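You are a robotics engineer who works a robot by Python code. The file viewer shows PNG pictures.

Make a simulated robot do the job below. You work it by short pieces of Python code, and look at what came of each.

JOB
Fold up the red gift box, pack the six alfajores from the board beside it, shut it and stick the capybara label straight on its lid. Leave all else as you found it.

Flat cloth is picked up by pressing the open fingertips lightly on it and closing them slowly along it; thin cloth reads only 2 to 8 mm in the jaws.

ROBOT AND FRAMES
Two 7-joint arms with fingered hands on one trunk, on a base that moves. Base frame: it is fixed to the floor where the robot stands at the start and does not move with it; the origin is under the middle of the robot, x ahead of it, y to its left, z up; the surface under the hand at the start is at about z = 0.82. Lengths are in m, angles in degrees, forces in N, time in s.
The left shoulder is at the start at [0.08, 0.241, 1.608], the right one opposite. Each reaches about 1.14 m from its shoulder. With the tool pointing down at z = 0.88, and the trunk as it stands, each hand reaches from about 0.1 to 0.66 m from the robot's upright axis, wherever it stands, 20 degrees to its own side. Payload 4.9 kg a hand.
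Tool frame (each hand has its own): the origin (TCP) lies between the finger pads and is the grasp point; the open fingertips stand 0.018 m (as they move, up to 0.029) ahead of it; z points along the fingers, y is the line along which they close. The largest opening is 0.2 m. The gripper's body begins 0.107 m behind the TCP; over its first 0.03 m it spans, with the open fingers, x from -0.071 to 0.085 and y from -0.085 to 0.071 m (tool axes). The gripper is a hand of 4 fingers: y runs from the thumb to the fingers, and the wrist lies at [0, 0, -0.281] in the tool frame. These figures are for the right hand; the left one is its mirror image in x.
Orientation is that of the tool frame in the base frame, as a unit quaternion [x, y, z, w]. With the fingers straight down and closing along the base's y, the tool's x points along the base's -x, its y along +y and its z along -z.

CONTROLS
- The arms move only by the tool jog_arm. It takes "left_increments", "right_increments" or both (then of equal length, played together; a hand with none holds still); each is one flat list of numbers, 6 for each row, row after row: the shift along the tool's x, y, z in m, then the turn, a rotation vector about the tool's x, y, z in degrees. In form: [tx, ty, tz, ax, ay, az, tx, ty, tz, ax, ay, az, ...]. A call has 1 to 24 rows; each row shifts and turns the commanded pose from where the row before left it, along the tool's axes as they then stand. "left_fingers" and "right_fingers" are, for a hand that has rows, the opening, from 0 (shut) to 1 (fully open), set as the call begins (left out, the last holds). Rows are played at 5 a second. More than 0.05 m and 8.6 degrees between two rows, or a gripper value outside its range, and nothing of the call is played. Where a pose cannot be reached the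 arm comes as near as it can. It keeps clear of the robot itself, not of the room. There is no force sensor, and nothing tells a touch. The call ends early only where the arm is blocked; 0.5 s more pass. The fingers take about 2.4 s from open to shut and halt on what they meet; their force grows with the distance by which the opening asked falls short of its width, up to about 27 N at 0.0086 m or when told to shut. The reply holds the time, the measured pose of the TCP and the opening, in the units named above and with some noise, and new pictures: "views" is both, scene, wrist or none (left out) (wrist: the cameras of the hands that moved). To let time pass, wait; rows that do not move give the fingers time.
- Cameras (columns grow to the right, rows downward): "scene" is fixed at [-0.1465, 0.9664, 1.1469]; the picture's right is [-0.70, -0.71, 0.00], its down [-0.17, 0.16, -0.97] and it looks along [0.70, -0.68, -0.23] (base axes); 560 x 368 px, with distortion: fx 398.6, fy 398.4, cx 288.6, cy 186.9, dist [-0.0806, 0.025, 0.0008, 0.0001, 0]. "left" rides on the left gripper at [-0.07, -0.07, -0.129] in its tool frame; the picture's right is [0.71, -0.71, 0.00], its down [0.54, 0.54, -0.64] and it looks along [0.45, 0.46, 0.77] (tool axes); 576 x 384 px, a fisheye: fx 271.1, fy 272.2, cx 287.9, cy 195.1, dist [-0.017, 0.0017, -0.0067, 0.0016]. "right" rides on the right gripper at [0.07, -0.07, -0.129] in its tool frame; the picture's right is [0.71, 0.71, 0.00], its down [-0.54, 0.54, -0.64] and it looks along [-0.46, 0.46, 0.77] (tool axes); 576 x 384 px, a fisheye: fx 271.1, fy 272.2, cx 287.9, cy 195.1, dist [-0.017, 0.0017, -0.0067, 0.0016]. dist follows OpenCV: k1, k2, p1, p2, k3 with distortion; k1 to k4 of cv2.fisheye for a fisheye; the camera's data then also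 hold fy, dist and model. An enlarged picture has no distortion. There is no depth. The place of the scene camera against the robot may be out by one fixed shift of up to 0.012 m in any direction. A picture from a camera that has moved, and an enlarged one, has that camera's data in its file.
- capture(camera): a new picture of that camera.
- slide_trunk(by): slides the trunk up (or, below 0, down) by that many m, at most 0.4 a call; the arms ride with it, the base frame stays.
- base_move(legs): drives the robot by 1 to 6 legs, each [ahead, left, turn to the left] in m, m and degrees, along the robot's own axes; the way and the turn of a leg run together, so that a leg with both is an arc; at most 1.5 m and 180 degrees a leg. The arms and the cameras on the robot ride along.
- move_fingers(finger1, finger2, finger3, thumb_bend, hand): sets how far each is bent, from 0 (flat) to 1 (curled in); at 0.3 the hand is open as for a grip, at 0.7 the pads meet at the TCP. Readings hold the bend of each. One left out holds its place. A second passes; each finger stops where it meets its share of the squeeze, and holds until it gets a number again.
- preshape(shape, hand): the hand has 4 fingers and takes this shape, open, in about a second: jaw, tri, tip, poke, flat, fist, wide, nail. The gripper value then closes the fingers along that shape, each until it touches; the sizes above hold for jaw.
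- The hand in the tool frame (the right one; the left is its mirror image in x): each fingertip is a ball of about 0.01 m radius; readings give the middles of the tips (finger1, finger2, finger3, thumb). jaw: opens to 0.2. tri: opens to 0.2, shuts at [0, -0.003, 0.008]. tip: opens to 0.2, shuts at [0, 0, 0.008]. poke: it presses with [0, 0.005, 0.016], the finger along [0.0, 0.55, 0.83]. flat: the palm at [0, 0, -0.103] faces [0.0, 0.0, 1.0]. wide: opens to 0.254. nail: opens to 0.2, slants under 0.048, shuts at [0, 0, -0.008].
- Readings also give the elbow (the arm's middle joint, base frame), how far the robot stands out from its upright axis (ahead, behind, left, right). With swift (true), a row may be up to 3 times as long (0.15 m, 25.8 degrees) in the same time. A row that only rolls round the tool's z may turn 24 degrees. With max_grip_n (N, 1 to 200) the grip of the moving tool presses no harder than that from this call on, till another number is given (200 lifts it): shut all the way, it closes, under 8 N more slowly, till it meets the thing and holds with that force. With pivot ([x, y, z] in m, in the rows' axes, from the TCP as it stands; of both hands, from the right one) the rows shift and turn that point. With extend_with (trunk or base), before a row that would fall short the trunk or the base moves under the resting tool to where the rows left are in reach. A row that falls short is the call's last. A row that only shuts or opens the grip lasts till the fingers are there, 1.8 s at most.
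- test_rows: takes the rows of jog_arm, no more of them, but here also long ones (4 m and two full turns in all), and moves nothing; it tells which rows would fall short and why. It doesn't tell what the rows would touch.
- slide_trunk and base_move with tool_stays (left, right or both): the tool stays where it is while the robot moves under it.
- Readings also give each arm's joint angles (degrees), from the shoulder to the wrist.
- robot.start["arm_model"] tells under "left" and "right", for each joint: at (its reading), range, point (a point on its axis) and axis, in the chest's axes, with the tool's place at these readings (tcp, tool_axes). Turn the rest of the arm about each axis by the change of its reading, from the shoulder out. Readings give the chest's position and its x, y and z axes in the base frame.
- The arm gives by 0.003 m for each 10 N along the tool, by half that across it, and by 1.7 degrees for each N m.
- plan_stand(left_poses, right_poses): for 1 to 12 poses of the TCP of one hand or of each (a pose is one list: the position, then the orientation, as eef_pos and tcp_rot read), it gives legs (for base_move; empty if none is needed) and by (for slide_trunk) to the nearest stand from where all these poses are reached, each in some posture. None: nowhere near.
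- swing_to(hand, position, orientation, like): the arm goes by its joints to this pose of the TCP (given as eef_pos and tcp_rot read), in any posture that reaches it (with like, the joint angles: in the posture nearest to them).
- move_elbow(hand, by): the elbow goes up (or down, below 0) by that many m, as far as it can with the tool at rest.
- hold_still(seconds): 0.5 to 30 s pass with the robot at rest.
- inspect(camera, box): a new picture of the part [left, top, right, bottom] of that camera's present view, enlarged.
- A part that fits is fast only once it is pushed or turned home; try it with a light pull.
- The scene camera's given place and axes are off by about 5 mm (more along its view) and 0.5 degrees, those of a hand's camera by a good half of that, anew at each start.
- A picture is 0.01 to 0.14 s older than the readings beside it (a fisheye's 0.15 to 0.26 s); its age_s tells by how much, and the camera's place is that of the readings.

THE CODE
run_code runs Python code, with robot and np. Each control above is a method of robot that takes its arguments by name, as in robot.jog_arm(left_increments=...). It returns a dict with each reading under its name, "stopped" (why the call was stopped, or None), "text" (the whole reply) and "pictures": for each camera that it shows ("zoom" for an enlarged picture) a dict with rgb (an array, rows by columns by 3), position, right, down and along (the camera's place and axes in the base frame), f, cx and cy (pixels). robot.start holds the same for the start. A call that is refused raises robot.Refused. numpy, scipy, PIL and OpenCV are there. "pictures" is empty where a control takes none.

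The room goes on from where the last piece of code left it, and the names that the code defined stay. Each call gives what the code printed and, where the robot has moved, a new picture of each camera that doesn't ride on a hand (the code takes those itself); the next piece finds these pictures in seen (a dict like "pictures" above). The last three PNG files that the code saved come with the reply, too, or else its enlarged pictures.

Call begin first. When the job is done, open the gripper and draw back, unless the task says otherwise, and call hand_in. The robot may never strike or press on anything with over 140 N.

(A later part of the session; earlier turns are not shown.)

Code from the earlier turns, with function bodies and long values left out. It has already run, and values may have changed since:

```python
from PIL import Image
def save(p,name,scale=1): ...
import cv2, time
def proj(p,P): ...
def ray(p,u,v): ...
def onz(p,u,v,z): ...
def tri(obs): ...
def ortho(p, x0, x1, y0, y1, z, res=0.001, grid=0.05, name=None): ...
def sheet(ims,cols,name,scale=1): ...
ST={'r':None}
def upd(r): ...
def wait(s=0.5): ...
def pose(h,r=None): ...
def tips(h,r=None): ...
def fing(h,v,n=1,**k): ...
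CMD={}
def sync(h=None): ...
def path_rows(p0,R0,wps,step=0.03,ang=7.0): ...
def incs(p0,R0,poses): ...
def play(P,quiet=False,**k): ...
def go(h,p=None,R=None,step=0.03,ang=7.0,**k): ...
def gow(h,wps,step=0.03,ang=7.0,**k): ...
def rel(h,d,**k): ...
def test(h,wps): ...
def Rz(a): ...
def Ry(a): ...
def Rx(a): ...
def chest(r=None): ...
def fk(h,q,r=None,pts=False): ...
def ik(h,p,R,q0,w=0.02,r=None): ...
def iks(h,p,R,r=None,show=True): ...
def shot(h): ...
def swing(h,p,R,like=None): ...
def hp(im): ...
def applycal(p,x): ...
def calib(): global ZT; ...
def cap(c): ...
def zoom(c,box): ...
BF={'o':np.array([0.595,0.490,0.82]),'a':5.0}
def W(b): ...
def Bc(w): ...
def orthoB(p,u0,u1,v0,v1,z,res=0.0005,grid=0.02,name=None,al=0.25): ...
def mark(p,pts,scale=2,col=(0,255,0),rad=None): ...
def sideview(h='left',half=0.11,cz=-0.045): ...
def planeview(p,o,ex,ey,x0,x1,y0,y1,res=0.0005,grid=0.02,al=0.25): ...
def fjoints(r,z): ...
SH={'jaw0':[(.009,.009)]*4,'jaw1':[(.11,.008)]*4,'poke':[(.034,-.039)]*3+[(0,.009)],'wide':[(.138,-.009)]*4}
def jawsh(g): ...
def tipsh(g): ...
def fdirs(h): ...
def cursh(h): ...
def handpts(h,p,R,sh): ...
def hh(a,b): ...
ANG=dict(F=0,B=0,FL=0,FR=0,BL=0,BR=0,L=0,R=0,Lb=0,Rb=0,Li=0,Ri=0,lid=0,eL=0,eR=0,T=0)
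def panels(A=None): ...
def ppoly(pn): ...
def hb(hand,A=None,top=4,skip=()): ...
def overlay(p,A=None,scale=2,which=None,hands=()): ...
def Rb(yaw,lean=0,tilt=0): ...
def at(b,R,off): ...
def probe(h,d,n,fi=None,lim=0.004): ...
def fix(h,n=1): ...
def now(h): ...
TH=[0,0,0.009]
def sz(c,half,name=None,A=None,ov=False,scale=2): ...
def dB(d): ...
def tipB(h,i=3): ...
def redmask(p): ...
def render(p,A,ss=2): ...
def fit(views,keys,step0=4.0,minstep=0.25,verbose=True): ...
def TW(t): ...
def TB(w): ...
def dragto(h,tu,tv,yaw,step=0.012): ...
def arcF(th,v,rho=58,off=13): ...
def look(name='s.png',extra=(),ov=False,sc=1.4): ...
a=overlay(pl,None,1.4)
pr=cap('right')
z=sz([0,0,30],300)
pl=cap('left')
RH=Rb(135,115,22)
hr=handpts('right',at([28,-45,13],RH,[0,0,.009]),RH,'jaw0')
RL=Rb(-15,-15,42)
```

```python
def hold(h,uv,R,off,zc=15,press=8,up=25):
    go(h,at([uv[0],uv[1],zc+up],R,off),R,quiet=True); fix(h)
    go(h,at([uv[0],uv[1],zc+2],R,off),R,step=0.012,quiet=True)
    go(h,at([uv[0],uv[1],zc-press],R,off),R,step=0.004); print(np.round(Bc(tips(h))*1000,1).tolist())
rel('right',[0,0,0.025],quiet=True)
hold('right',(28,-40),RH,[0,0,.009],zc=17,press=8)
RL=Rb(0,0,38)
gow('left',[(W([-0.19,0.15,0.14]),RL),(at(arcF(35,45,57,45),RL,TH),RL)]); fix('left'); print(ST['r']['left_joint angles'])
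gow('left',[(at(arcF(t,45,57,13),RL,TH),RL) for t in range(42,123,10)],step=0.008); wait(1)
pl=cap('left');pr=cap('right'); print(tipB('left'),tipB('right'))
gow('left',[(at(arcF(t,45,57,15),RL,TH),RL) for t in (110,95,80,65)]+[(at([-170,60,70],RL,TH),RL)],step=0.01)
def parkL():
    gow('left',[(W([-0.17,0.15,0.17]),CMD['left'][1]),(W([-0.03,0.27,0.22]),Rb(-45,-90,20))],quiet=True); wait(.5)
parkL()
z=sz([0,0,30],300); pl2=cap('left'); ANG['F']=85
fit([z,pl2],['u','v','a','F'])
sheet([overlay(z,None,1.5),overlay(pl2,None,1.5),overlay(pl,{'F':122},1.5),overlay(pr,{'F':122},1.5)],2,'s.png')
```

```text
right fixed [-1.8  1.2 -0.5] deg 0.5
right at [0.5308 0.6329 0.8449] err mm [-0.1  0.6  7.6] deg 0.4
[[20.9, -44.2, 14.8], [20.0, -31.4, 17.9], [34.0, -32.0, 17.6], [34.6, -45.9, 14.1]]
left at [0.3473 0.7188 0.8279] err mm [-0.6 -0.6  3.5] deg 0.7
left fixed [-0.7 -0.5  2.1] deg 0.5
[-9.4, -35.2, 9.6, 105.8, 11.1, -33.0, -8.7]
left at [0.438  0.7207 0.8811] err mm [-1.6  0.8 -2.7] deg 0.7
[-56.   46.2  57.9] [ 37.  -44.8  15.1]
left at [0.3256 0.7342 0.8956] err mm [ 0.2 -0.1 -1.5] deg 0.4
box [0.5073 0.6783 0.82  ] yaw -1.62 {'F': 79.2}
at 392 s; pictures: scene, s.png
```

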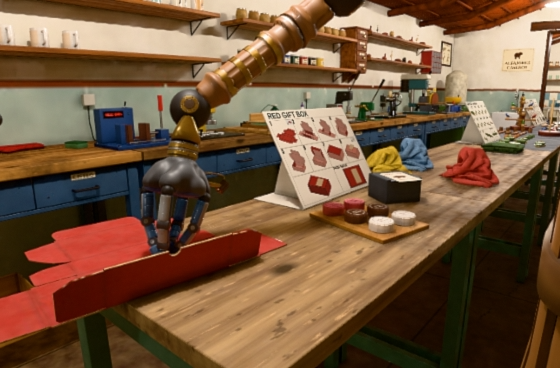

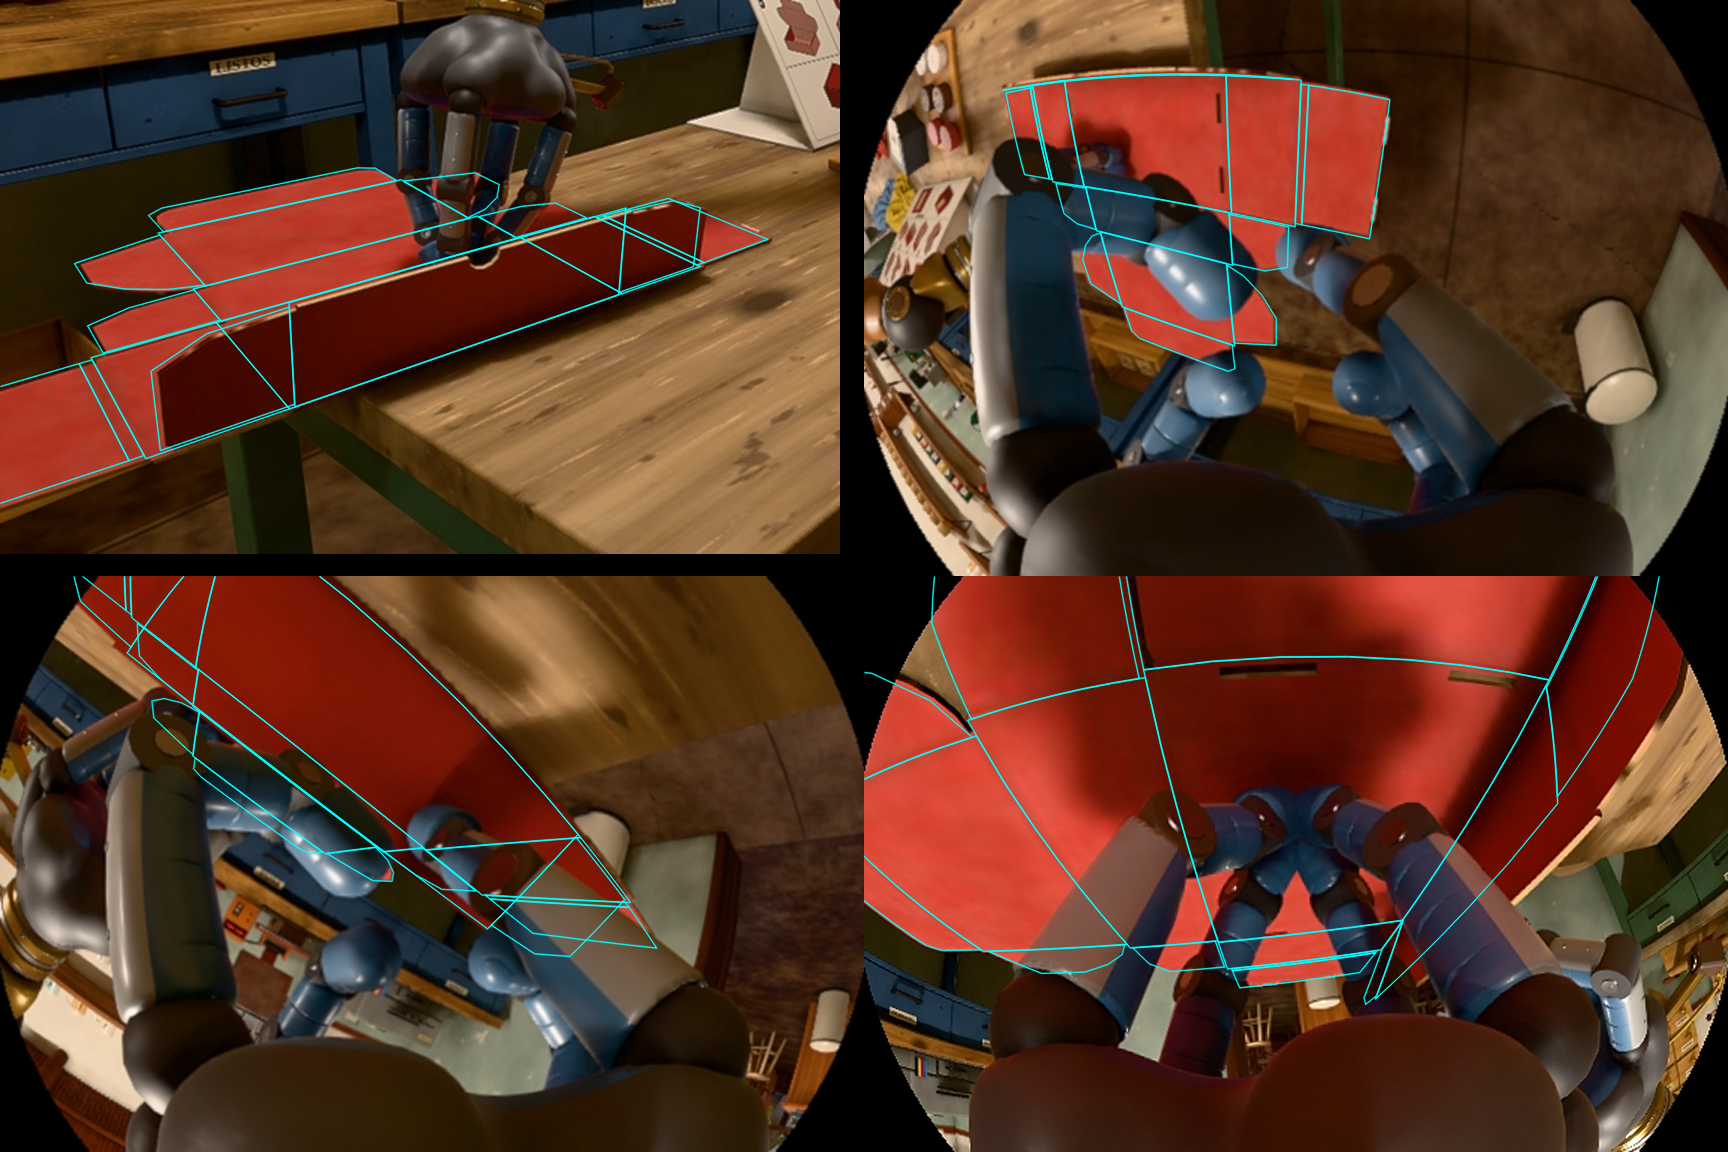

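```python
def tableclear(S):
    T=TB(S[:,:3]); r=S[:,3]*1000
    dx=np.maximum(np.maximum(T[:,0]-148,-425-T[:,0]),0); dy=np.maximum(T[:,1]-280,0); dz=np.maximum(T[:,2],0)
    return (np.sqrt(dx**2+dy**2+dz**2)-r).min()
_play=play
def play(P,quiet=False,touch=False,**k):
    if not touch:
        for h in P:
            sh=cursh(h); c0=tableclear(handpts(h,*CMD[h],sh)[0])
            c=min(tableclear(handpts(h,p,R,sh)[0]) for p,R in P[h])
            if c<min(1.0,c0-0.5): raise RuntimeError('%s would touch the table: %.1f'%(h,c))
    return _play(P,quiet,**k)
def hold(h,uv,R,off,zc=15,press=8,up=25):
    go(h,at([uv[0],uv[1],zc+up],R,off),R,quiet=True); fix(h)
    go(h,at([uv[0],uv[1],zc+2],R,off),R,step=0.012,quiet=True,touch=True)
    go(h,at([uv[0],uv[1],zc-press],R,off),R,step=0.004,touch=True); print(np.round(Bc(tips(h))*1000,1).tolist())
RL=Rb(0,0,38)
gow('left',[(W([-0.19,0.15,0.14]),RL),(at([-125,30,50],RL,TH),RL)]); fix('left')
gow('left',[(at(arcF(t,30,57,13),RL,TH),RL) for t in (78,90,100,110,118,126)],step=0.008); wait(1)
print(tipB('left'),tipB('right'))
gow('left',[(at(arcF(t,30,57,15),RL,TH),RL) for t in (110,95,80,65)]+[(at([-170,60,70],RL,TH),RL)],step=0.01)
parkL()
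z=sz([0,0,30],300); pl2=cap('left'); ANG['F']=88
fit([z,pl2,cap('right')],['u','v','a','F'])
sheet([overlay(z,None,1.5),overlay(pl2,None,1.5)],2,'s.png')
```

```text
left at [0.3774 0.7117 0.8757] err mm [-0.2 -0.3 -1.4] deg 0.2
left fixed [ 1.  -0.1 -0.5] deg 0.1
left at [0.4497 0.7112 0.8811] err mm [-0.9  1.3 -1.2] deg 0.3
[-52.9  30.   56.9] [ 32.4 -46.8  15. ]
left at [0.3328 0.7433 0.8976] err mm [-0.7  0.1  0.5] deg 0.1
box [0.5053 0.6781 0.82  ] yaw -1.87 {'F': 84.8}
at 408 s; pictures: scene, s.png
```

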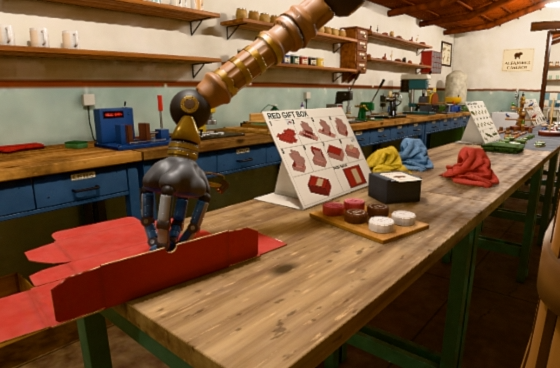

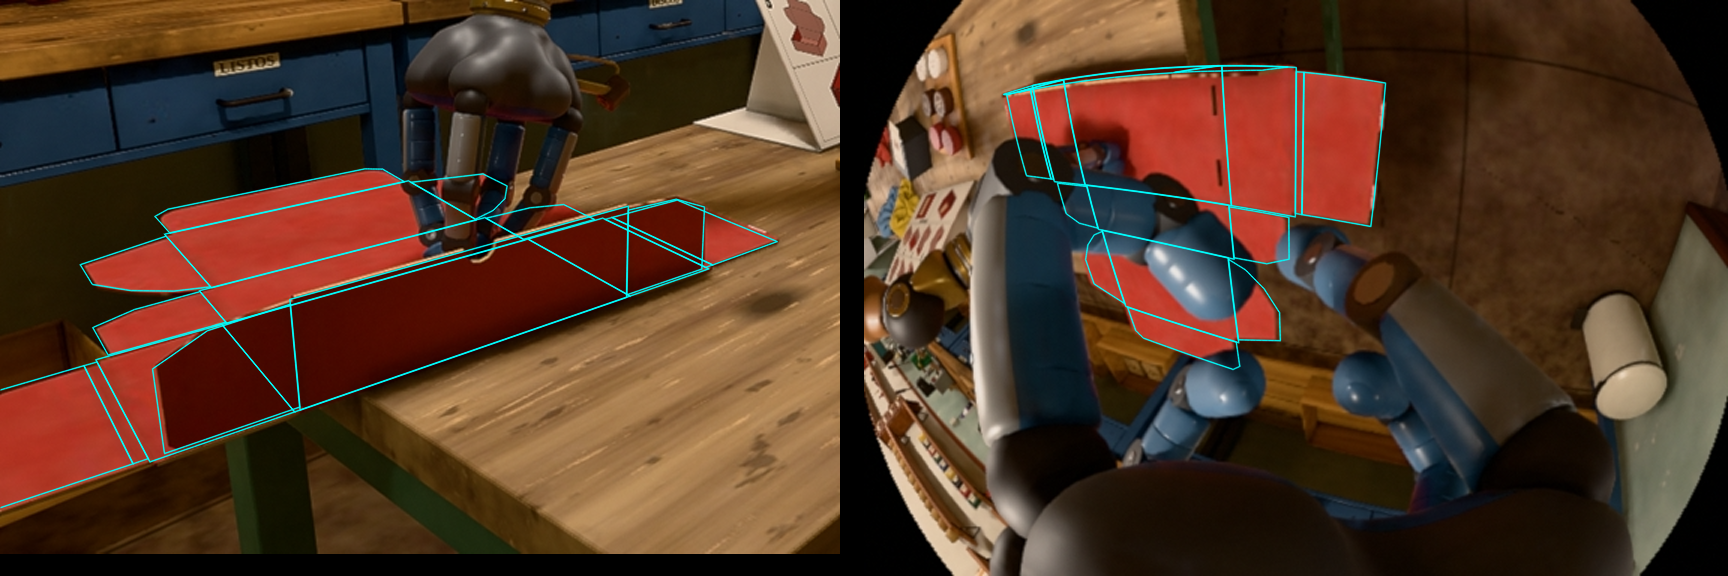

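```python
ANG['F']=88
rel('right',[0,0,0.12],quiet=True)
def longfinger(h):
    robot.preshape(shape='poke',hand=h); wait(2.5)
    robot.move_fingers(hand=h,finger2=0.0); wait(2.5)
    robot.move_fingers(hand=h,thumb_bend=1.0); wait(2); print(h,ST['r'][h+'_bend'],ST['r'][h+'_fingertips'])
go('right',W([0,-0.15,0.2]),Rb(90))
longfinger('right'); longfinger('left')
ps=cap('scene'); Image.fromarray(overlay(ps,hands=[now('left'),now('right')])).save('a.png')
```

```text
right at [0.4983 0.5288 1.0198] err mm [-2.1  0.6 -0.2] deg 0.7
right [0.75, 0.45, 0.75, 0.96] [[0.0346, 0.0007, -0.0378], [-0.0002, 0.0762, -0.0108], [-0.0342, -0.0003, -0.0374], [-0.0003, 0.0339, -0.0387]]
left [0.75, 0.45, 0.75, 0.86] [[-0.0338, 0.0003, -0.0388], [0.0004, 0.0748, -0.0115], [0.0352, -0.0002, -0.0385], [0.0001, 0.0299, -0.026]]
at 434 s; pictures: scene, a.png
```

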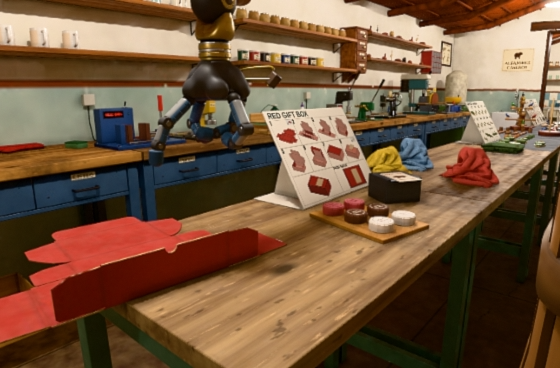

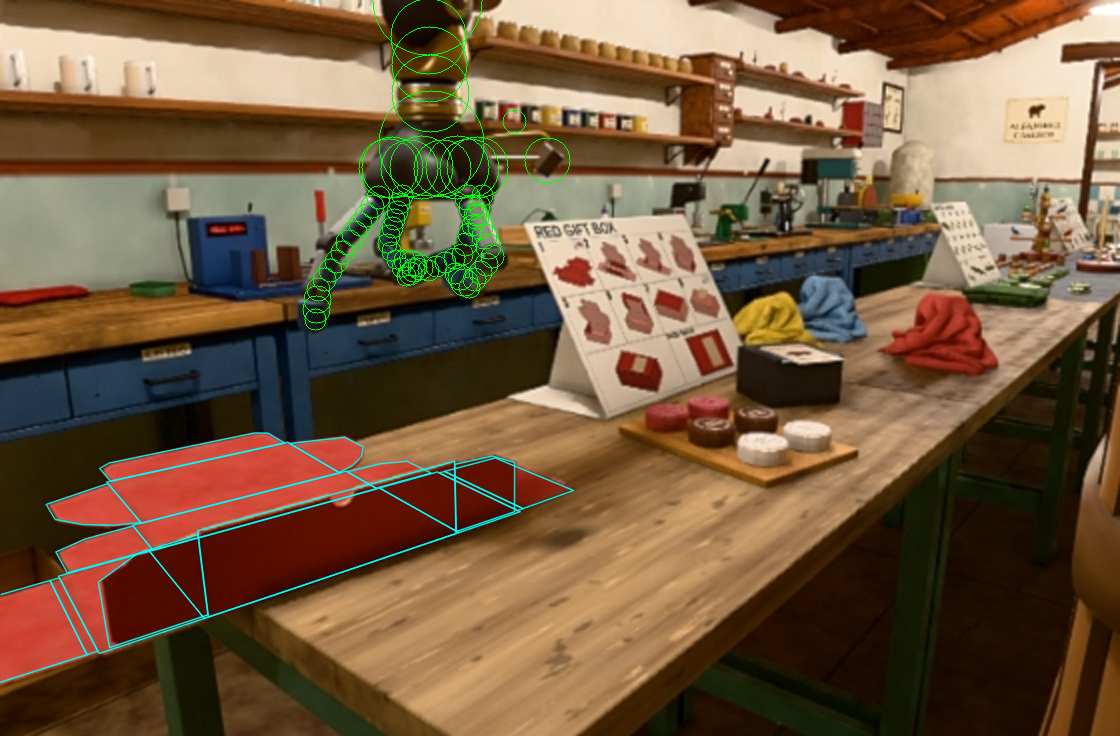

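```python
def mf(h,n=4,**k):
    for i in range(n):
        t0=np.array(ST['r'][h+'_fingertips']); upd(robot.move_fingers(hand=h,**k)); t1=np.array(ST['r'][h+'_fingertips'])
        if np.abs(t1-t0).max()<0.002: break
    print(h,i+1,ST['r'][h+'_bend'],ST['r'][h+'_fingertips'])
for h in('left','right'):
    mf(h,finger2=0.0); mf(h,thumb_bend=1.0)
ps=cap('scene'); z=zoom('scene',[120,30,320,170]); Image.fromarray(overlay(z,hands=[now('right')],which=['F'])).save('a.png')
```

```text
left 4 [0.75, 0.39, 0.75, 0.99] [[-0.0338, 0.0003, -0.0388], [-0.0004, 0.0896, -0.0044], [0.0352, -0.0002, -0.0385], [-0.0002, 0.0343, -0.0478]]
left 1 [0.75, 0.38, 0.75, 1.0] [[-0.0338, 0.0003, -0.0388], [-0.0001, 0.0908, -0.0041], [0.0352, -0.0002, -0.0385], [-0.0002, 0.0346, -0.0494]]
right 1 [0.75, 0.21, 0.75, 1.0] [[0.0346, 0.0007, -0.0378], [-0.0007, 0.1241, -0.0041], [-0.0342, -0.0003, -0.0374], [0.0003, 0.0334, -0.0494]]
right 1 [0.75, 0.21, 0.75, 0.99] [[0.0346, 0.0007, -0.0378], [-0.0007, 0.1241, -0.0041], [-0.0342, -0.0003, -0.0374], [0.0003, 0.0334, -0.0494]]
at 442 s; pictures: scene, a.png
```

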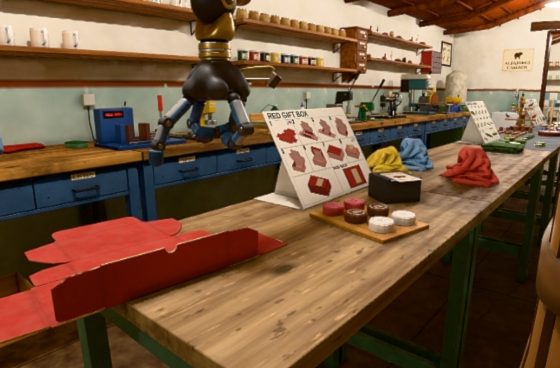

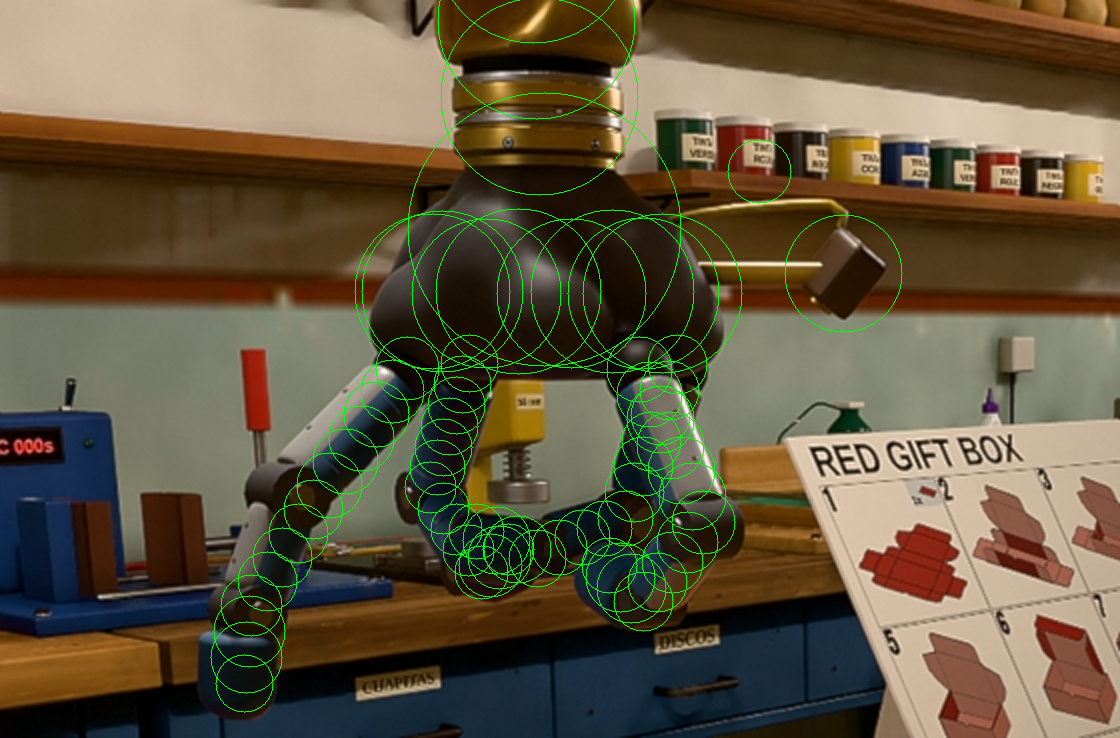

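```python
for h in('left','right'):
    upd(robot.jog_arm(**{h+'_increments':[0]*6},max_grip_n=200)); print(ST['r'][h+'_fingertips'])
    mf(h,finger2=0.0); mf(h,thumb_bend=1.0)
```

```text
[[-0.0338, 0.0003, -0.0388], [0.0, 0.103, -0.0014], [0.0352, -0.0002, -0.0385], [-0.0002, 0.0346, -0.0494]]
left 3 [0.75, 0.0, 0.75, 1.0] [[-0.0338, 0.0003, -0.0388], [-0.0005, 0.1405, -0.0097], [0.0352, -0.0002, -0.0385], [-0.0002, 0.0346, -0.0494]]
left 1 [0.75, 0.0, 0.75, 1.0] [[-0.0338, 0.0003, -0.0388], [-0.0005, 0.1405, -0.0097], [0.0352, -0.0002, -0.0385], [-0.0002, 0.0346, -0.0494]]
[[0.0346, 0.0007, -0.0378], [-0.0001, 0.13, -0.0067], [-0.0342, -0.0003, -0.0374], [0.0003, 0.0334, -0.0494]]
right 2 [0.75, 0.01, 0.75, 1.0] [[0.0346, 0.0007, -0.0378], [0.0008, 0.1401, -0.0106], [-0.0342, -0.0003, -0.0374], [0.0003, 0.0334, -0.0494]]
right 1 [0.75, 0.01, 0.75, 1.0] [[0.0346, 0.0007, -0.0378], [0.0008, 0.1401, -0.0106], [-0.0342, -0.0003, -0.0374], [0.0003, 0.0334, -0.0494]]
at 450 s; pictures: scene
```

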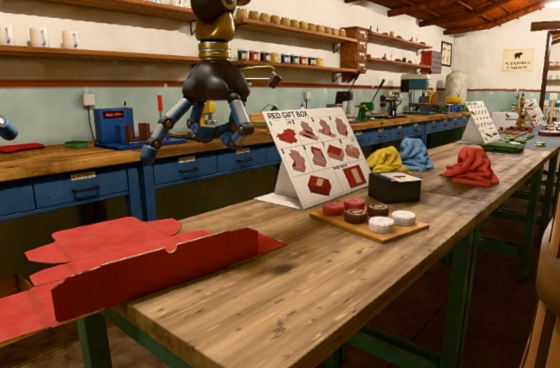

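```python
LF=[0,0.141,-0.0105]; SH['long']=[(.034,-.038),(.141,-.0105),(.034,-.038),(-.034,-.049)]
def arcB(th,v,rho=160,off=12):
    t=np.radians(th); return [75+rho*np.cos(t)+off*np.sin(t),v,1.5+rho*np.sin(t)-off*np.cos(t)]
RH=Rb(90,-90,4); hr=handpts('right',at([-30,-92,11],RH,LF),RH,'long')
def poseB(t,v=135,off=12):
    az=np.interp(t,[0,70,140],[-62,-90,-95]); tl=np.interp(t,[0,60,100],[32,25,15]); R=Rb(az,az,tl); return at(arcB(t,v,off=off),R,LF),R
import copy
for dz in (0,-0.15):
    rr=copy.deepcopy({k:ST['r'][k] for k in('chest position','chest axes')}); rr['chest position'][2]+=dz
    q=np.array([40,20,-50,90,20,-70,-60.])
    for t in (-8,0,30,60,90,115,135):
        p,R=poseB(t); q,e=ik('left',p,R,q,r=rr); hl=handpts('left',p,R,'long'); A={'B':max(t,0)*0.91,'lid':max(t,0)*0.13}
        print(dz,t,np.round(q),'%.2f'%e,*( (hh(hl,hr),hb(hl,A,3,),hb(hr,A,3,skip=['floor','R','Ri','Rb']),round(tableclear(hl[0]))) if dz else ()))
    print(ik('right',at([-30,-92,11],RH,LF),RH,ST['r']['right_joint angles'],r=rr))
```

```text
0 -8 [  30.   41.  -36.   11.   68.  -48. -113.] 9.26
0 0 [  30.   42.  -34.   11.   66.  -50. -113.] 8.16
0 30 [  30.   49.  -33.   11.   58.  -62. -117.] 5.40
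0 60 [  30.   54.  -35.   11.   54.  -73. -124.] 1.87
0 90 [  28.   60.  -81.    2.   95.  -76. -131.] 4.05
0 115 [  31.   59. -135.    2.  146.  -77. -135.] 7.63
0 135 [  33.   56. -147.    2.  158.  -76. -139.] 8.57
(array([   9.098 ,   67.0723, -134.2882,   81.7716,   66.7811,  -50.1046,
          8.1655]), np.float64(0.0001943576254813893))
-0.15 -8 [  31.   49.  -30.   11.   62.  -64. -110.] 1.50 (319, 'f1m', 'f2t') [(-104, 'table', 'f1d'), (1, 'eL', 'f2m'), (10, 'Li', 'palm')] [(1, 'table', 'f2t'), (31, 'F', 'f2d'), (34, 'FR', 'f2d')] 21
-0.15 0 [  30.   51.  -29.   11.   61.  -66. -109.] 0.68 (316, 'f1m', 'f2t') [(-82, 'table', 'f1d'), (-14, 'eL', 'f2d'), (16, 'Li', 'palm')] [(1, 'table', 'f2t'), (31, 'F', 'f2d'), (34, 'FR', 'f2d')] 23
-0.15 30 [  35.   51.  -35.   28.   56.  -81. -106.] 0.00 (319, 'f2t', 'f2d') [(-13, 'eL', 'f2d'), (8, 'table', 'f1d'), (20, 'lid', 'f2t')] [(1, 'table', 'f2t'), (31, 'F', 'f2d'), (34, 'FR', 'f2d')] 65
-0.15 60 [  42.   48.  -41.   48.   53.  -96. -105.] 0.00 (298, 'f2t', 'f2d') [(-12, 'eL', 'f2d'), (19, 'lid', 'f2t'), (50, 'T', 'f2d')] [(1, 'table', 'f2t'), (31, 'F', 'f2d'), (34, 'FR', 'f2d')] 126
-0.15 90 [  54.   42.  -47.   73.   47. -107. -102.] 0.00 (268, 'f2t', 'f2d') [(-6, 'eL', 'f2d'), (19, 'lid', 'f2t'), (47, 'T', 'f2d')] [(1, 'table', 'f2t'), (31, 'F', 'f2d'), (34, 'FR', 'f2d')] 155
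-0.15 115 [  63.   35.  -51.   85.   43. -112. -104.] 0.00 (243, 'f2t', 'f2d') [(-6, 'eL', 'f2t'), (19, 'lid', 'f2t'), (48, 'T', 'f2d')] [(-2, 'eR', 'palm'), (1, 'table', 'f2t'), (31, 'F', 'f2d')] 148
-0.15 135 [  69.   30.  -53.   89.   40. -112. -109.] 0.00 (227, 'f2t', 'f2d') [(-6, 'eL', 'f2t'), (19, 'lid', 'f2t'), (50, 'T', 'f2d')] [(-11, 'eR', 'f2p'), (1, 'table', 'f2t'), (30, 'lid', 'f2p')] 123
(array([  13.9447,   81.2191, -129.773 ,  101.6874,   71.0828,  -57.8071,
         13.6723]), np.float64(1.0601039499406367e-05))
at 450 s; pictures: none, as the robot has not moved
```

```python
RH=Rb(90,-90,4)
hold('right',(-5,-15),RH,LF,zc=11,press=5)
p0=CMD['right'][0].copy(); go('right',p0+Rz(5.3).apply([-0.12,0,0]),step=0.012,touch=True)
rel('right',[0,0,0.03],quiet=True)
BF['o']=BF['o']+Rz(5.3).apply([-0.11,0,0])
go('left',W([-0.03,0.27,0.22]),Rb(-45,-90,20)); wait(.5)
z=cap('scene'); pl2=cap('left')
fit([z,pl2],['u','v','a'],step0=8); print(TB(BF['o']))
sheet([overlay(z,None,1.5),overlay(pl2,None,1.5)],2,'s.png')
```

```text
right fixed [-1.7 -1.1 -1. ] deg 0.4
right at [0.4954 0.5233 0.8272] err mm [0.2 1.3 1.8] deg 1.1
[[-39.5, -153.5, 45.8], [-4.9, -14.6, 10.5], [29.3, -153.6, 44.6], [-5.0, -119.1, 54.8]]
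right at [0.3738 0.5104 0.8259] err mm [-1.9 -0.5  0.5] deg 1.3
left at [0.3736 0.9393 1.0389] err mm [-1.   0.5 -1.1] deg 0.5
box [0.3926 0.6674 0.82  ] yaw -11.20 {}
[-187.1489  194.3947    0.    ]
at 460 s; pictures: scene, s.png
```

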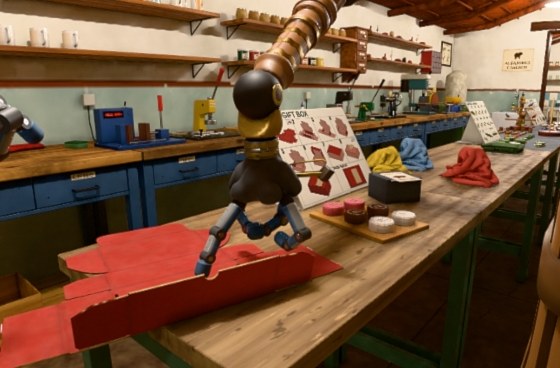

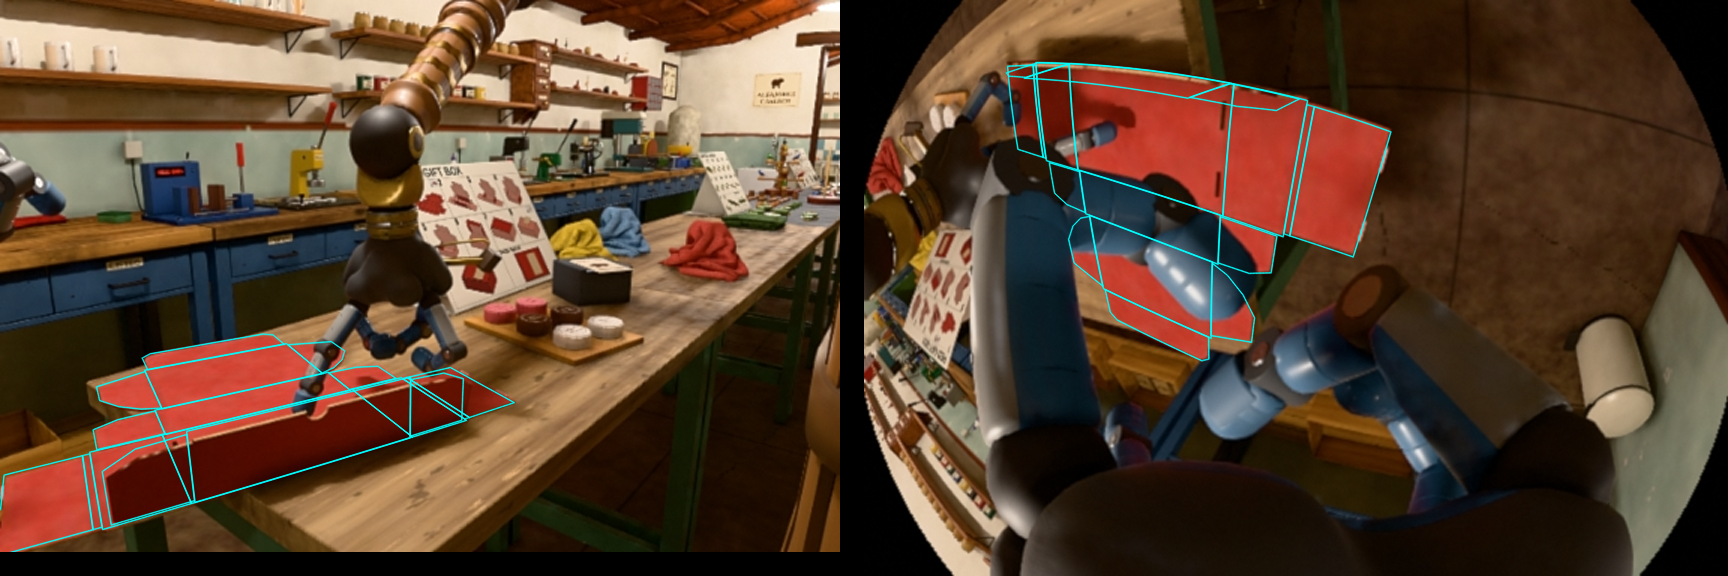

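```python
RH=Rb(90,-90,4)
hold('right',(0,0),RH,LF,zc=11,press=4)
RL=Rb(-70,-70,5)
print(test('left',[(at([110,235,60],RL,LF),RL),(at([100,235,-4],RL,LF),RL)]))
go('left',at([105,235,60],RL,LF),RL); go('left',at([100,235,-5],RL,LF),RL,step=0.015); fix('left')
wp=[]
for a in np.arange(0,24,3): wp.append((at(Rz(a).apply([80,235,-5]),RL,LF),RL))
gow('left',wp,step=0.01)
BF['a']+=21
go('left',CMD['left'][0]+np.array([0.02,0.01,0.05]),quiet=True)
go('left',W([-0.0,0.25,0.22]),Rb(-65,-90,20)); wait(.5); print(ST['r']['left_joint angles'])
z=cap('scene'); pl2=cap('left')
fit([z,pl2],['u','v','a'],step0=8); print(TB(BF['o']))
sheet([overlay(z,None,1.5),overlay(pl2,None,1.5)],2,'s.png')
```

```text
right fixed [ 1.8  2.5 -0.3] deg 0.2
right at [0.3658 0.5289 0.8273] err mm [0.7 0.1 0.9] deg 0.8
[[-34.1, -139.6, 45.9], [0.7, 1.3, 9.9], [34.7, -139.4, 44.8], [0.3, -105.0, 54.8]]
left hand would fall short: row 1, 2 (row 1: joint 1 at its end (1 is at the shoulder); short by 0.022 m and 3.0 degrees; another posture of the arm reaches the last pose; with extend_with the robot looks for a place from which the rows are in reach)
left fingertips at the last pose, as now bent (base frame): [[0.479, 1.016, 0.831], [0.535, 0.881, 0.814], [0.548, 1.026, 0.831], [0.518, 0.988, 0.844]]
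!! left err [-0.0122 -0.0064  0.0136] 3.251428457019024 time: 465.3
left_eef_pos: [0.5077, 1.0091, 0.8709]
left_tcp_rot: [0.993, 0.101, -0.005, 0.055]
left_finger_gap: 0.0341
left_shape: fingers
left_bend: [0.75, 0.0, 0.75, 0.99]
left_fingertips: [[-0.0338, 0.0003, -0.0388], [-0.0005, 0.1405, -0.0097], [0.0352, -0.0002, -0.0385], [-0.0002, 0.0346, -0.0494]]
left_joint angles: [-105.9, -47.3, 87.4, 66.0, 56.9, -72.7, -86.0]
left_elbow: [0.1215, 0.9653, 
Traceback (most recent call last):
  File "code50", line 6, in <module>
    go('left',at([105,235,60],RL,LF),RL); go('left',at([100,235,-5],RL,LF),RL,step=0.015); fix('left')
    ~~^^^^^^^^^^^^^^^^^^^^^^^^^^^^^^^^^^
  File "code7", line 44, in go
    return play({h:path_rows(p0,R0,[(p0 if p is None else p,R0 if R is None else R)],step,ang)},**k)
  File "code44", line 13, in play
    return _play(P,quiet,**k)
  File "code7", line 37, in play
    raise RuntimeError('move fell short')
RuntimeError: move fell short
at 465 s; pictures: scene
```

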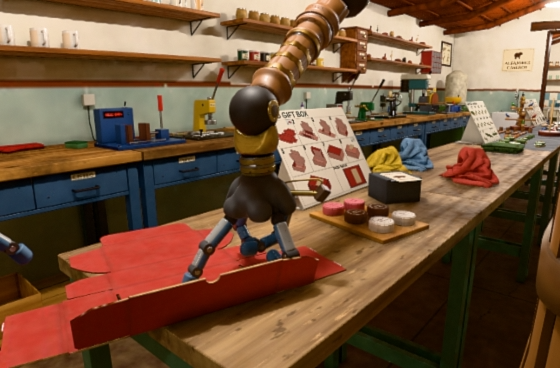

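```python
def play(P,quiet=False,touch=False,chk=True,**k):
    if not touch:
        for h in P:
            sh=cursh(h); c0=tableclear(handpts(h,*CMD[h],sh)[0])
            c=min(tableclear(handpts(h,p,R,sh)[0]) for p,R in P[h])
            if c<min(1.0,c0-0.5): raise RuntimeError('%s would touch the table: %.1f'%(h,c))
    n=len(next(iter(P.values())))
    if chk and n>1:
        idx=sorted(set(np.round(np.linspace(0,n-1,min(n,24))).astype(int)))
        t=robot.test_rows(**{h+'_increments':incs(*CMD[h],[P[h][i] for i in idx]) for h in P})['text']
        if 'fall short' in t: raise RuntimeError('not moved: '+t[:420])
    return _play(P,quiet,**k)
def repost(h,p,R,like):
    q,e=ik(h,np.array(p,float),R,like); print('ik',np.round(q),round(e,3))
    if e>0.3: raise RuntimeError('no ik')
    swing(h,p,R,q)
go('left',[0.48,1.02,1.02],chk=False)
repost('left',[0.45,1.03,1.04],RL,[74,47,-92,100,45,-95,0])
go('left',at([105,235,60],RL,LF),RL); go('left',at([100,235,-5],RL,LF),RL,step=0.015); fix('left')
wp=[]
for a in np.arange(0,24,3): wp.append((at(Rz(a).apply([80,235,-5]),RL,LF),RL))
gow('left',wp,step=0.01)
BF['a']+=21
go('left',CMD['left'][0]+np.array([0.02,0.01,0.05]),quiet=True)
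go('left',W([0.05,0.25,0.22]),Rb(-65,-90,20)); wait(.5); print(ST['r']['left_joint angles'])
z=cap('scene'); pl2=cap('left')
fit([z,pl2],['u','v','a'],step0=8); print(TB(BF['o']))
sheet([overlay(z,None,1.5),overlay(pl2,None,1.5)],2,'s.png')
```

```text
left at [0.4811 1.0208 1.0162] err mm [ 1.1  0.8 -3.8] deg 0.4
ik [ 89.  59. -97.  93.  64. -84. -79.] 0.0
left swung to [0.4497 1.0296 1.0403] [90.0, 57.7, -96.2, 94.5, 62.1, -86.0, -79.4] [0.0317, 1.0327, 1.3644]
left at [0.5217 1.0165 0.8557] err mm [ 1.8  1.  -1.6] deg 0.3
left at [0.5171 1.0171 0.7913] err mm [ 2.1  0.6 -1. ] deg 0.2
left fixed [-0.9  1.6  0. ] deg 0.1
left at [0.4083 1.0493 0.7916] err mm [-1.8 -1.2 -0.7] deg 0.3
left at [0.3969 0.9222 1.0404] err mm [-2.4 -0.1  0.4] deg 0.4
[102.4, 47.1, -97.7, 105.2, 66.3, -91.5, -55.0]
box [0.3442 0.6515 0.82  ] yaw -2.70 {}
[-236.8505  182.9952    0.    ]
at 494 s; pictures: scene, s.png
```

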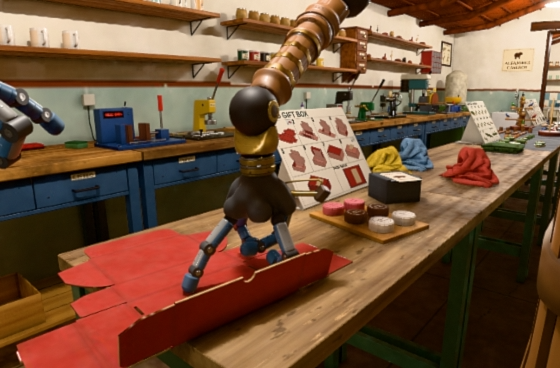

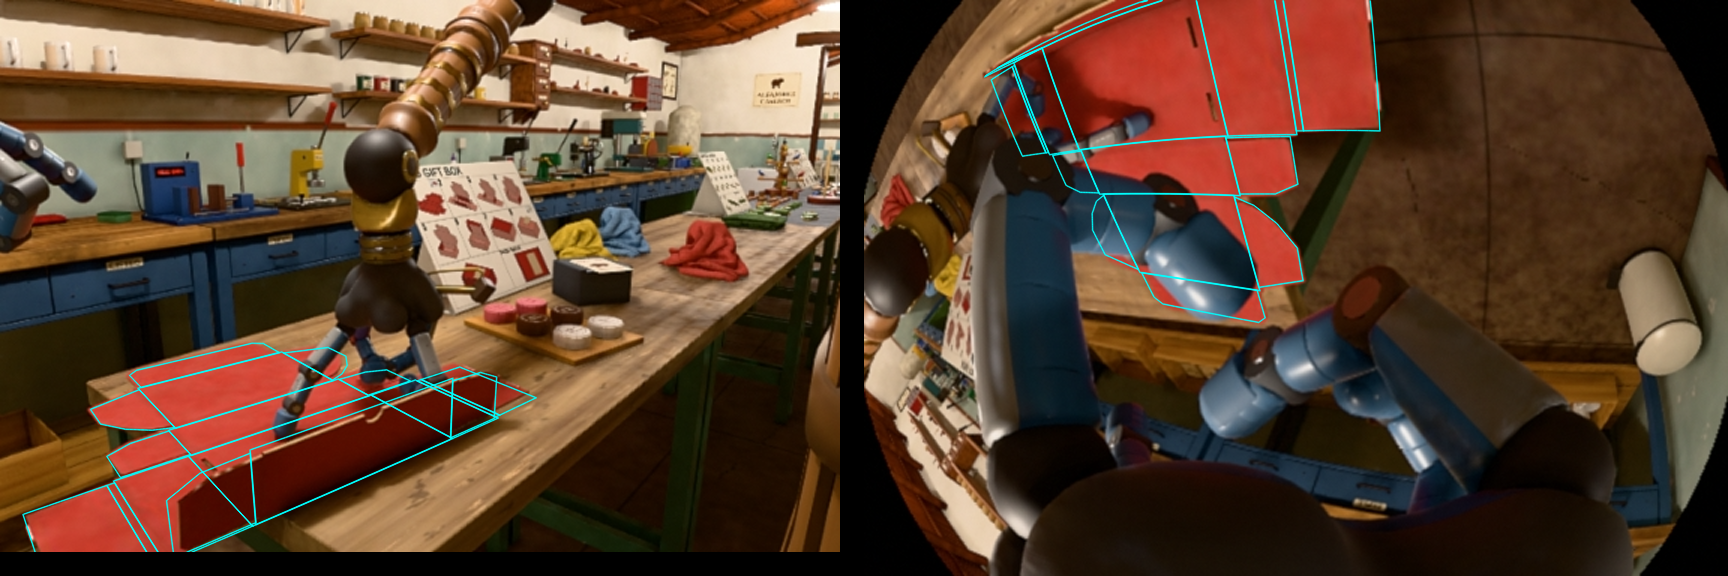

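```python
_play2=play
def play(P,quiet=False,allow=None,A=None,**k):
    """allow: label prefixes that may touch the box; 'all' skips the check"""
    if allow!='all':
        for h in P:
            sh=cursh(h)
            def worst(p,R):
                S,L=handpts(h,p,R,sh); m=[i for i,l in enumerate(L) if not any(l.startswith(a) for a in (allow or ()))]
                return hb((S[m],[L[i] for i in m]),A,1,table=False)[0]
            c0=worst(*CMD[h]); c=min(worst(p,R) for p,R in P[h])
            if c[0]<min(2,c0[0]-1): raise RuntimeError('%s would touch the box: %s'%(h,c))
    return _play2(P,quiet,**k)
def hb(hand,A=None,top=4,skip=(),table=True):
    S,L=hand;Pb=Bc(S[:,:3]);res=[]
    for k,(R,t,G) in panels(A).items():
        if k in skip: continue
        q=R.inv().apply(Pb-t);c=(G*1000).astype(np.float32).reshape(-1,1,2)
        d2=np.array([max(0,-cv2.pointPolygonTest(c,(float(x*1000),float(y*1000)),True)) for x,y,_ in q])/1000
        D=np.hypot(d2,q[:,2])-S[:,3]-0.0015;i=D.argmin();res.append((int(round(D[i]*1000)),k,L[i]))
    if table: res.append((int(round(tableclear(S))),'table',''))
    return sorted(res)[:top]
def hold(h,uv,R,off,zc=15,press=8,up=25,allow=('f2t','f2d')):
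    go(h,at([uv[0],uv[1],zc+up],R,off),R,quiet=True); fix(h)
    go(h,at([uv[0],uv[1],zc+2],R,off),R,step=0.012,quiet=True,touch=True,allow=allow)
    go(h,at([uv[0],uv[1],zc-press],R,off),R,step=0.004,touch=True,allow=allow); print(np.round(Bc(tips(h))*1000,1).tolist())
def fix(h,n=1):
    for i in range(n):
        tgt=CMD[h]; sync(h); go(h,*tgt,quiet=True,allow='all',touch=True)
    p,R=pose(h);print(h,'fixed',np.round((p-CMD[h][0])*1000,1),'deg %.1f'%np.degrees((R*CMD[h][1].inv()).magnitude()))
rel('right',[0,0,0.1],quiet=True,allow='all')
go('left',W([-0.05,0.25,0.22]),Rb(-65,-90,20)); wait(.5)
z=cap('scene'); pl2=cap('left'); pr=cap('right')
fit([z,pl2,pr],['F','FL','FR','u','v','a'],step0=4); print(TB(BF['o']))
sheet([overlay(z,None,1.5),overlay(pl2,None,1.5),overlay(pr,None,1.5)],2,'s.png')
```

```text
left at [0.3028 0.9023 1.0399] err mm [-3.2 -1.3 -0.1] deg 0.1
box [0.3469 0.6514 0.82  ] yaw -1.45 {'F': 80.8, 'FL': 0.0, 'FR': 0.2}
[-234.1199  182.6665    0.    ]
at 497 s; pictures: scene, s.png
```

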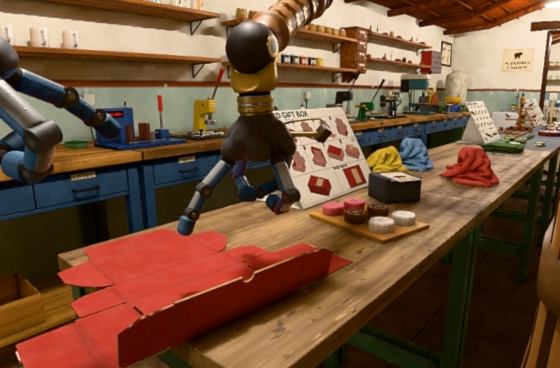

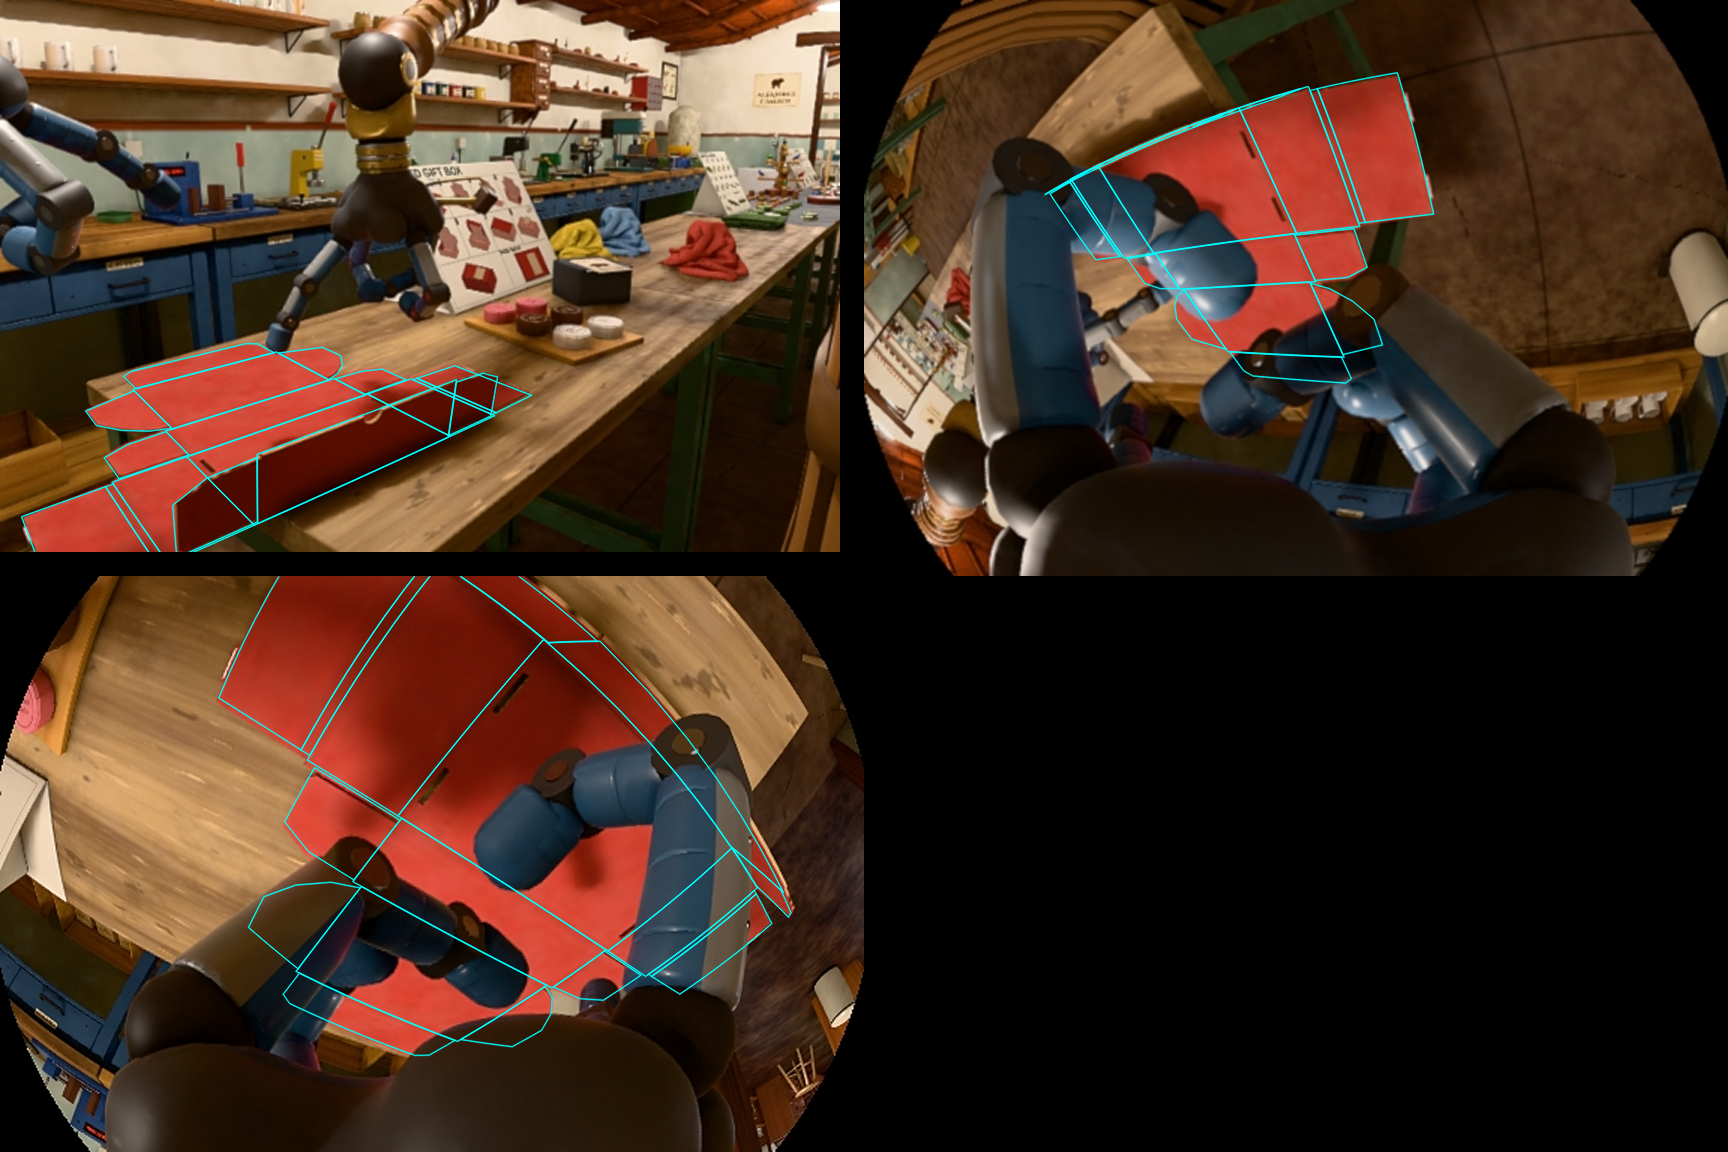

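```python
ANG.update(FL=0,FR=0)
RH=Rb(90,-90,6)
go('right',at([-28,-92,110],RH,LF),RH,quiet=True)
hold('right',(-28,-92),RH,LF,zc=11,press=16)
def poseB(t,v=146,off=None):
    off=np.interp(t,[0,60,100],[17,15,12]) if off is None else off
    az=np.interp(t,[0,70,140],[-70,-90,-100]); tl=np.interp(t,[0,60,100],[30,25,15]); R=Rb(az,az,tl); return at(arcB(t,v,off=off),R,LF),R
q=np.array(ST['r']['left_joint angles']); hr=now('right')
for t in (-5,0,30,60,90,115,135):
    p,R=poseB(t); q,e=ik('left',p,R,q); hl=handpts('left',p,R,'long'); A={'B':max(t,0)*0.91,'lid':max(t,0)*0.13}
    print(t,np.round(q),'%.2f'%e,hb(hl,A,3,),hb(hr,A,2,skip=['floor','R','Ri','Rb'],table=False))
```

```text
right fixed [ 0.5  0.7 -1.3] deg 0.1
right at [0.313  0.4204 0.8234] err mm [-0.   1.5  4.1] deg 3.8
[[-62.7, -229.4, 42.0], [-27.2, -89.1, 9.8], [6.1, -230.9, 40.8], [-28.2, -196.6, 51.5]]
-5 [  41.   43.  -99.   11.  124.  -52. -125.] 2.91 [(0, 'eL', 'f2m'), (10, 'table', ''), (39, 'lid', 'f2d')] [(34, 'FR', 'f1d'), (35, 'F', 'f2d')]
0 [  41.   44.  -97.   11.  121.  -53. -125.] 2.20 [(-12, 'eL', 'f2d'), (10, 'table', ''), (32, 'lid', 'f2t')] [(34, 'FR', 'f1d'), (35, 'F', 'f2d')]
30 [  55.   51. -104.   36.  107.  -58. -112.] 0.00 [(-12, 'eL', 'f2d'), (31, 'lid', 'f2t'), (42, 'Li', 'f1m')] [(34, 'FR', 'f1d'), (35, 'F', 'f2d')]
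60 [  67.   60. -113.   61.  100.  -60. -103.] 0.00 [(-10, 'eL', 'f2d'), (31, 'lid', 'f2t'), (58, 'T', 'f2d')] [(34, 'FR', 'f1d'), (35, 'F', 'f2d')]
90 [  78.   67. -120.   83.   88.  -59.  -92.] 0.00 [(-5, 'eL', 'f2d'), (30, 'lid', 'f2t'), (56, 'T', 'f2d')] [(34, 'FR', 'f1d'), (35, 'F', 'f2d')]
115 [  84.   70. -126.   91.   83.  -57.  -91.] 0.00 [(-6, 'eL', 'f2t'), (30, 'lid', 'f2t'), (56, 'T', 'f2d')] [(1, 'eR', 'palm'), (34, 'FR', 'f1d')]
135 [  87.   69. -129.   92.   80.  -54.  -95.] 0.00 [(-6, 'eL', 'f2t'), (29, 'lid', 'f2t'), (58, 'T', 'f2d')] [(-9, 'eR', 'palm'), (31, 'lid', 'f2p')]
at 502 s; pictures: scene
```

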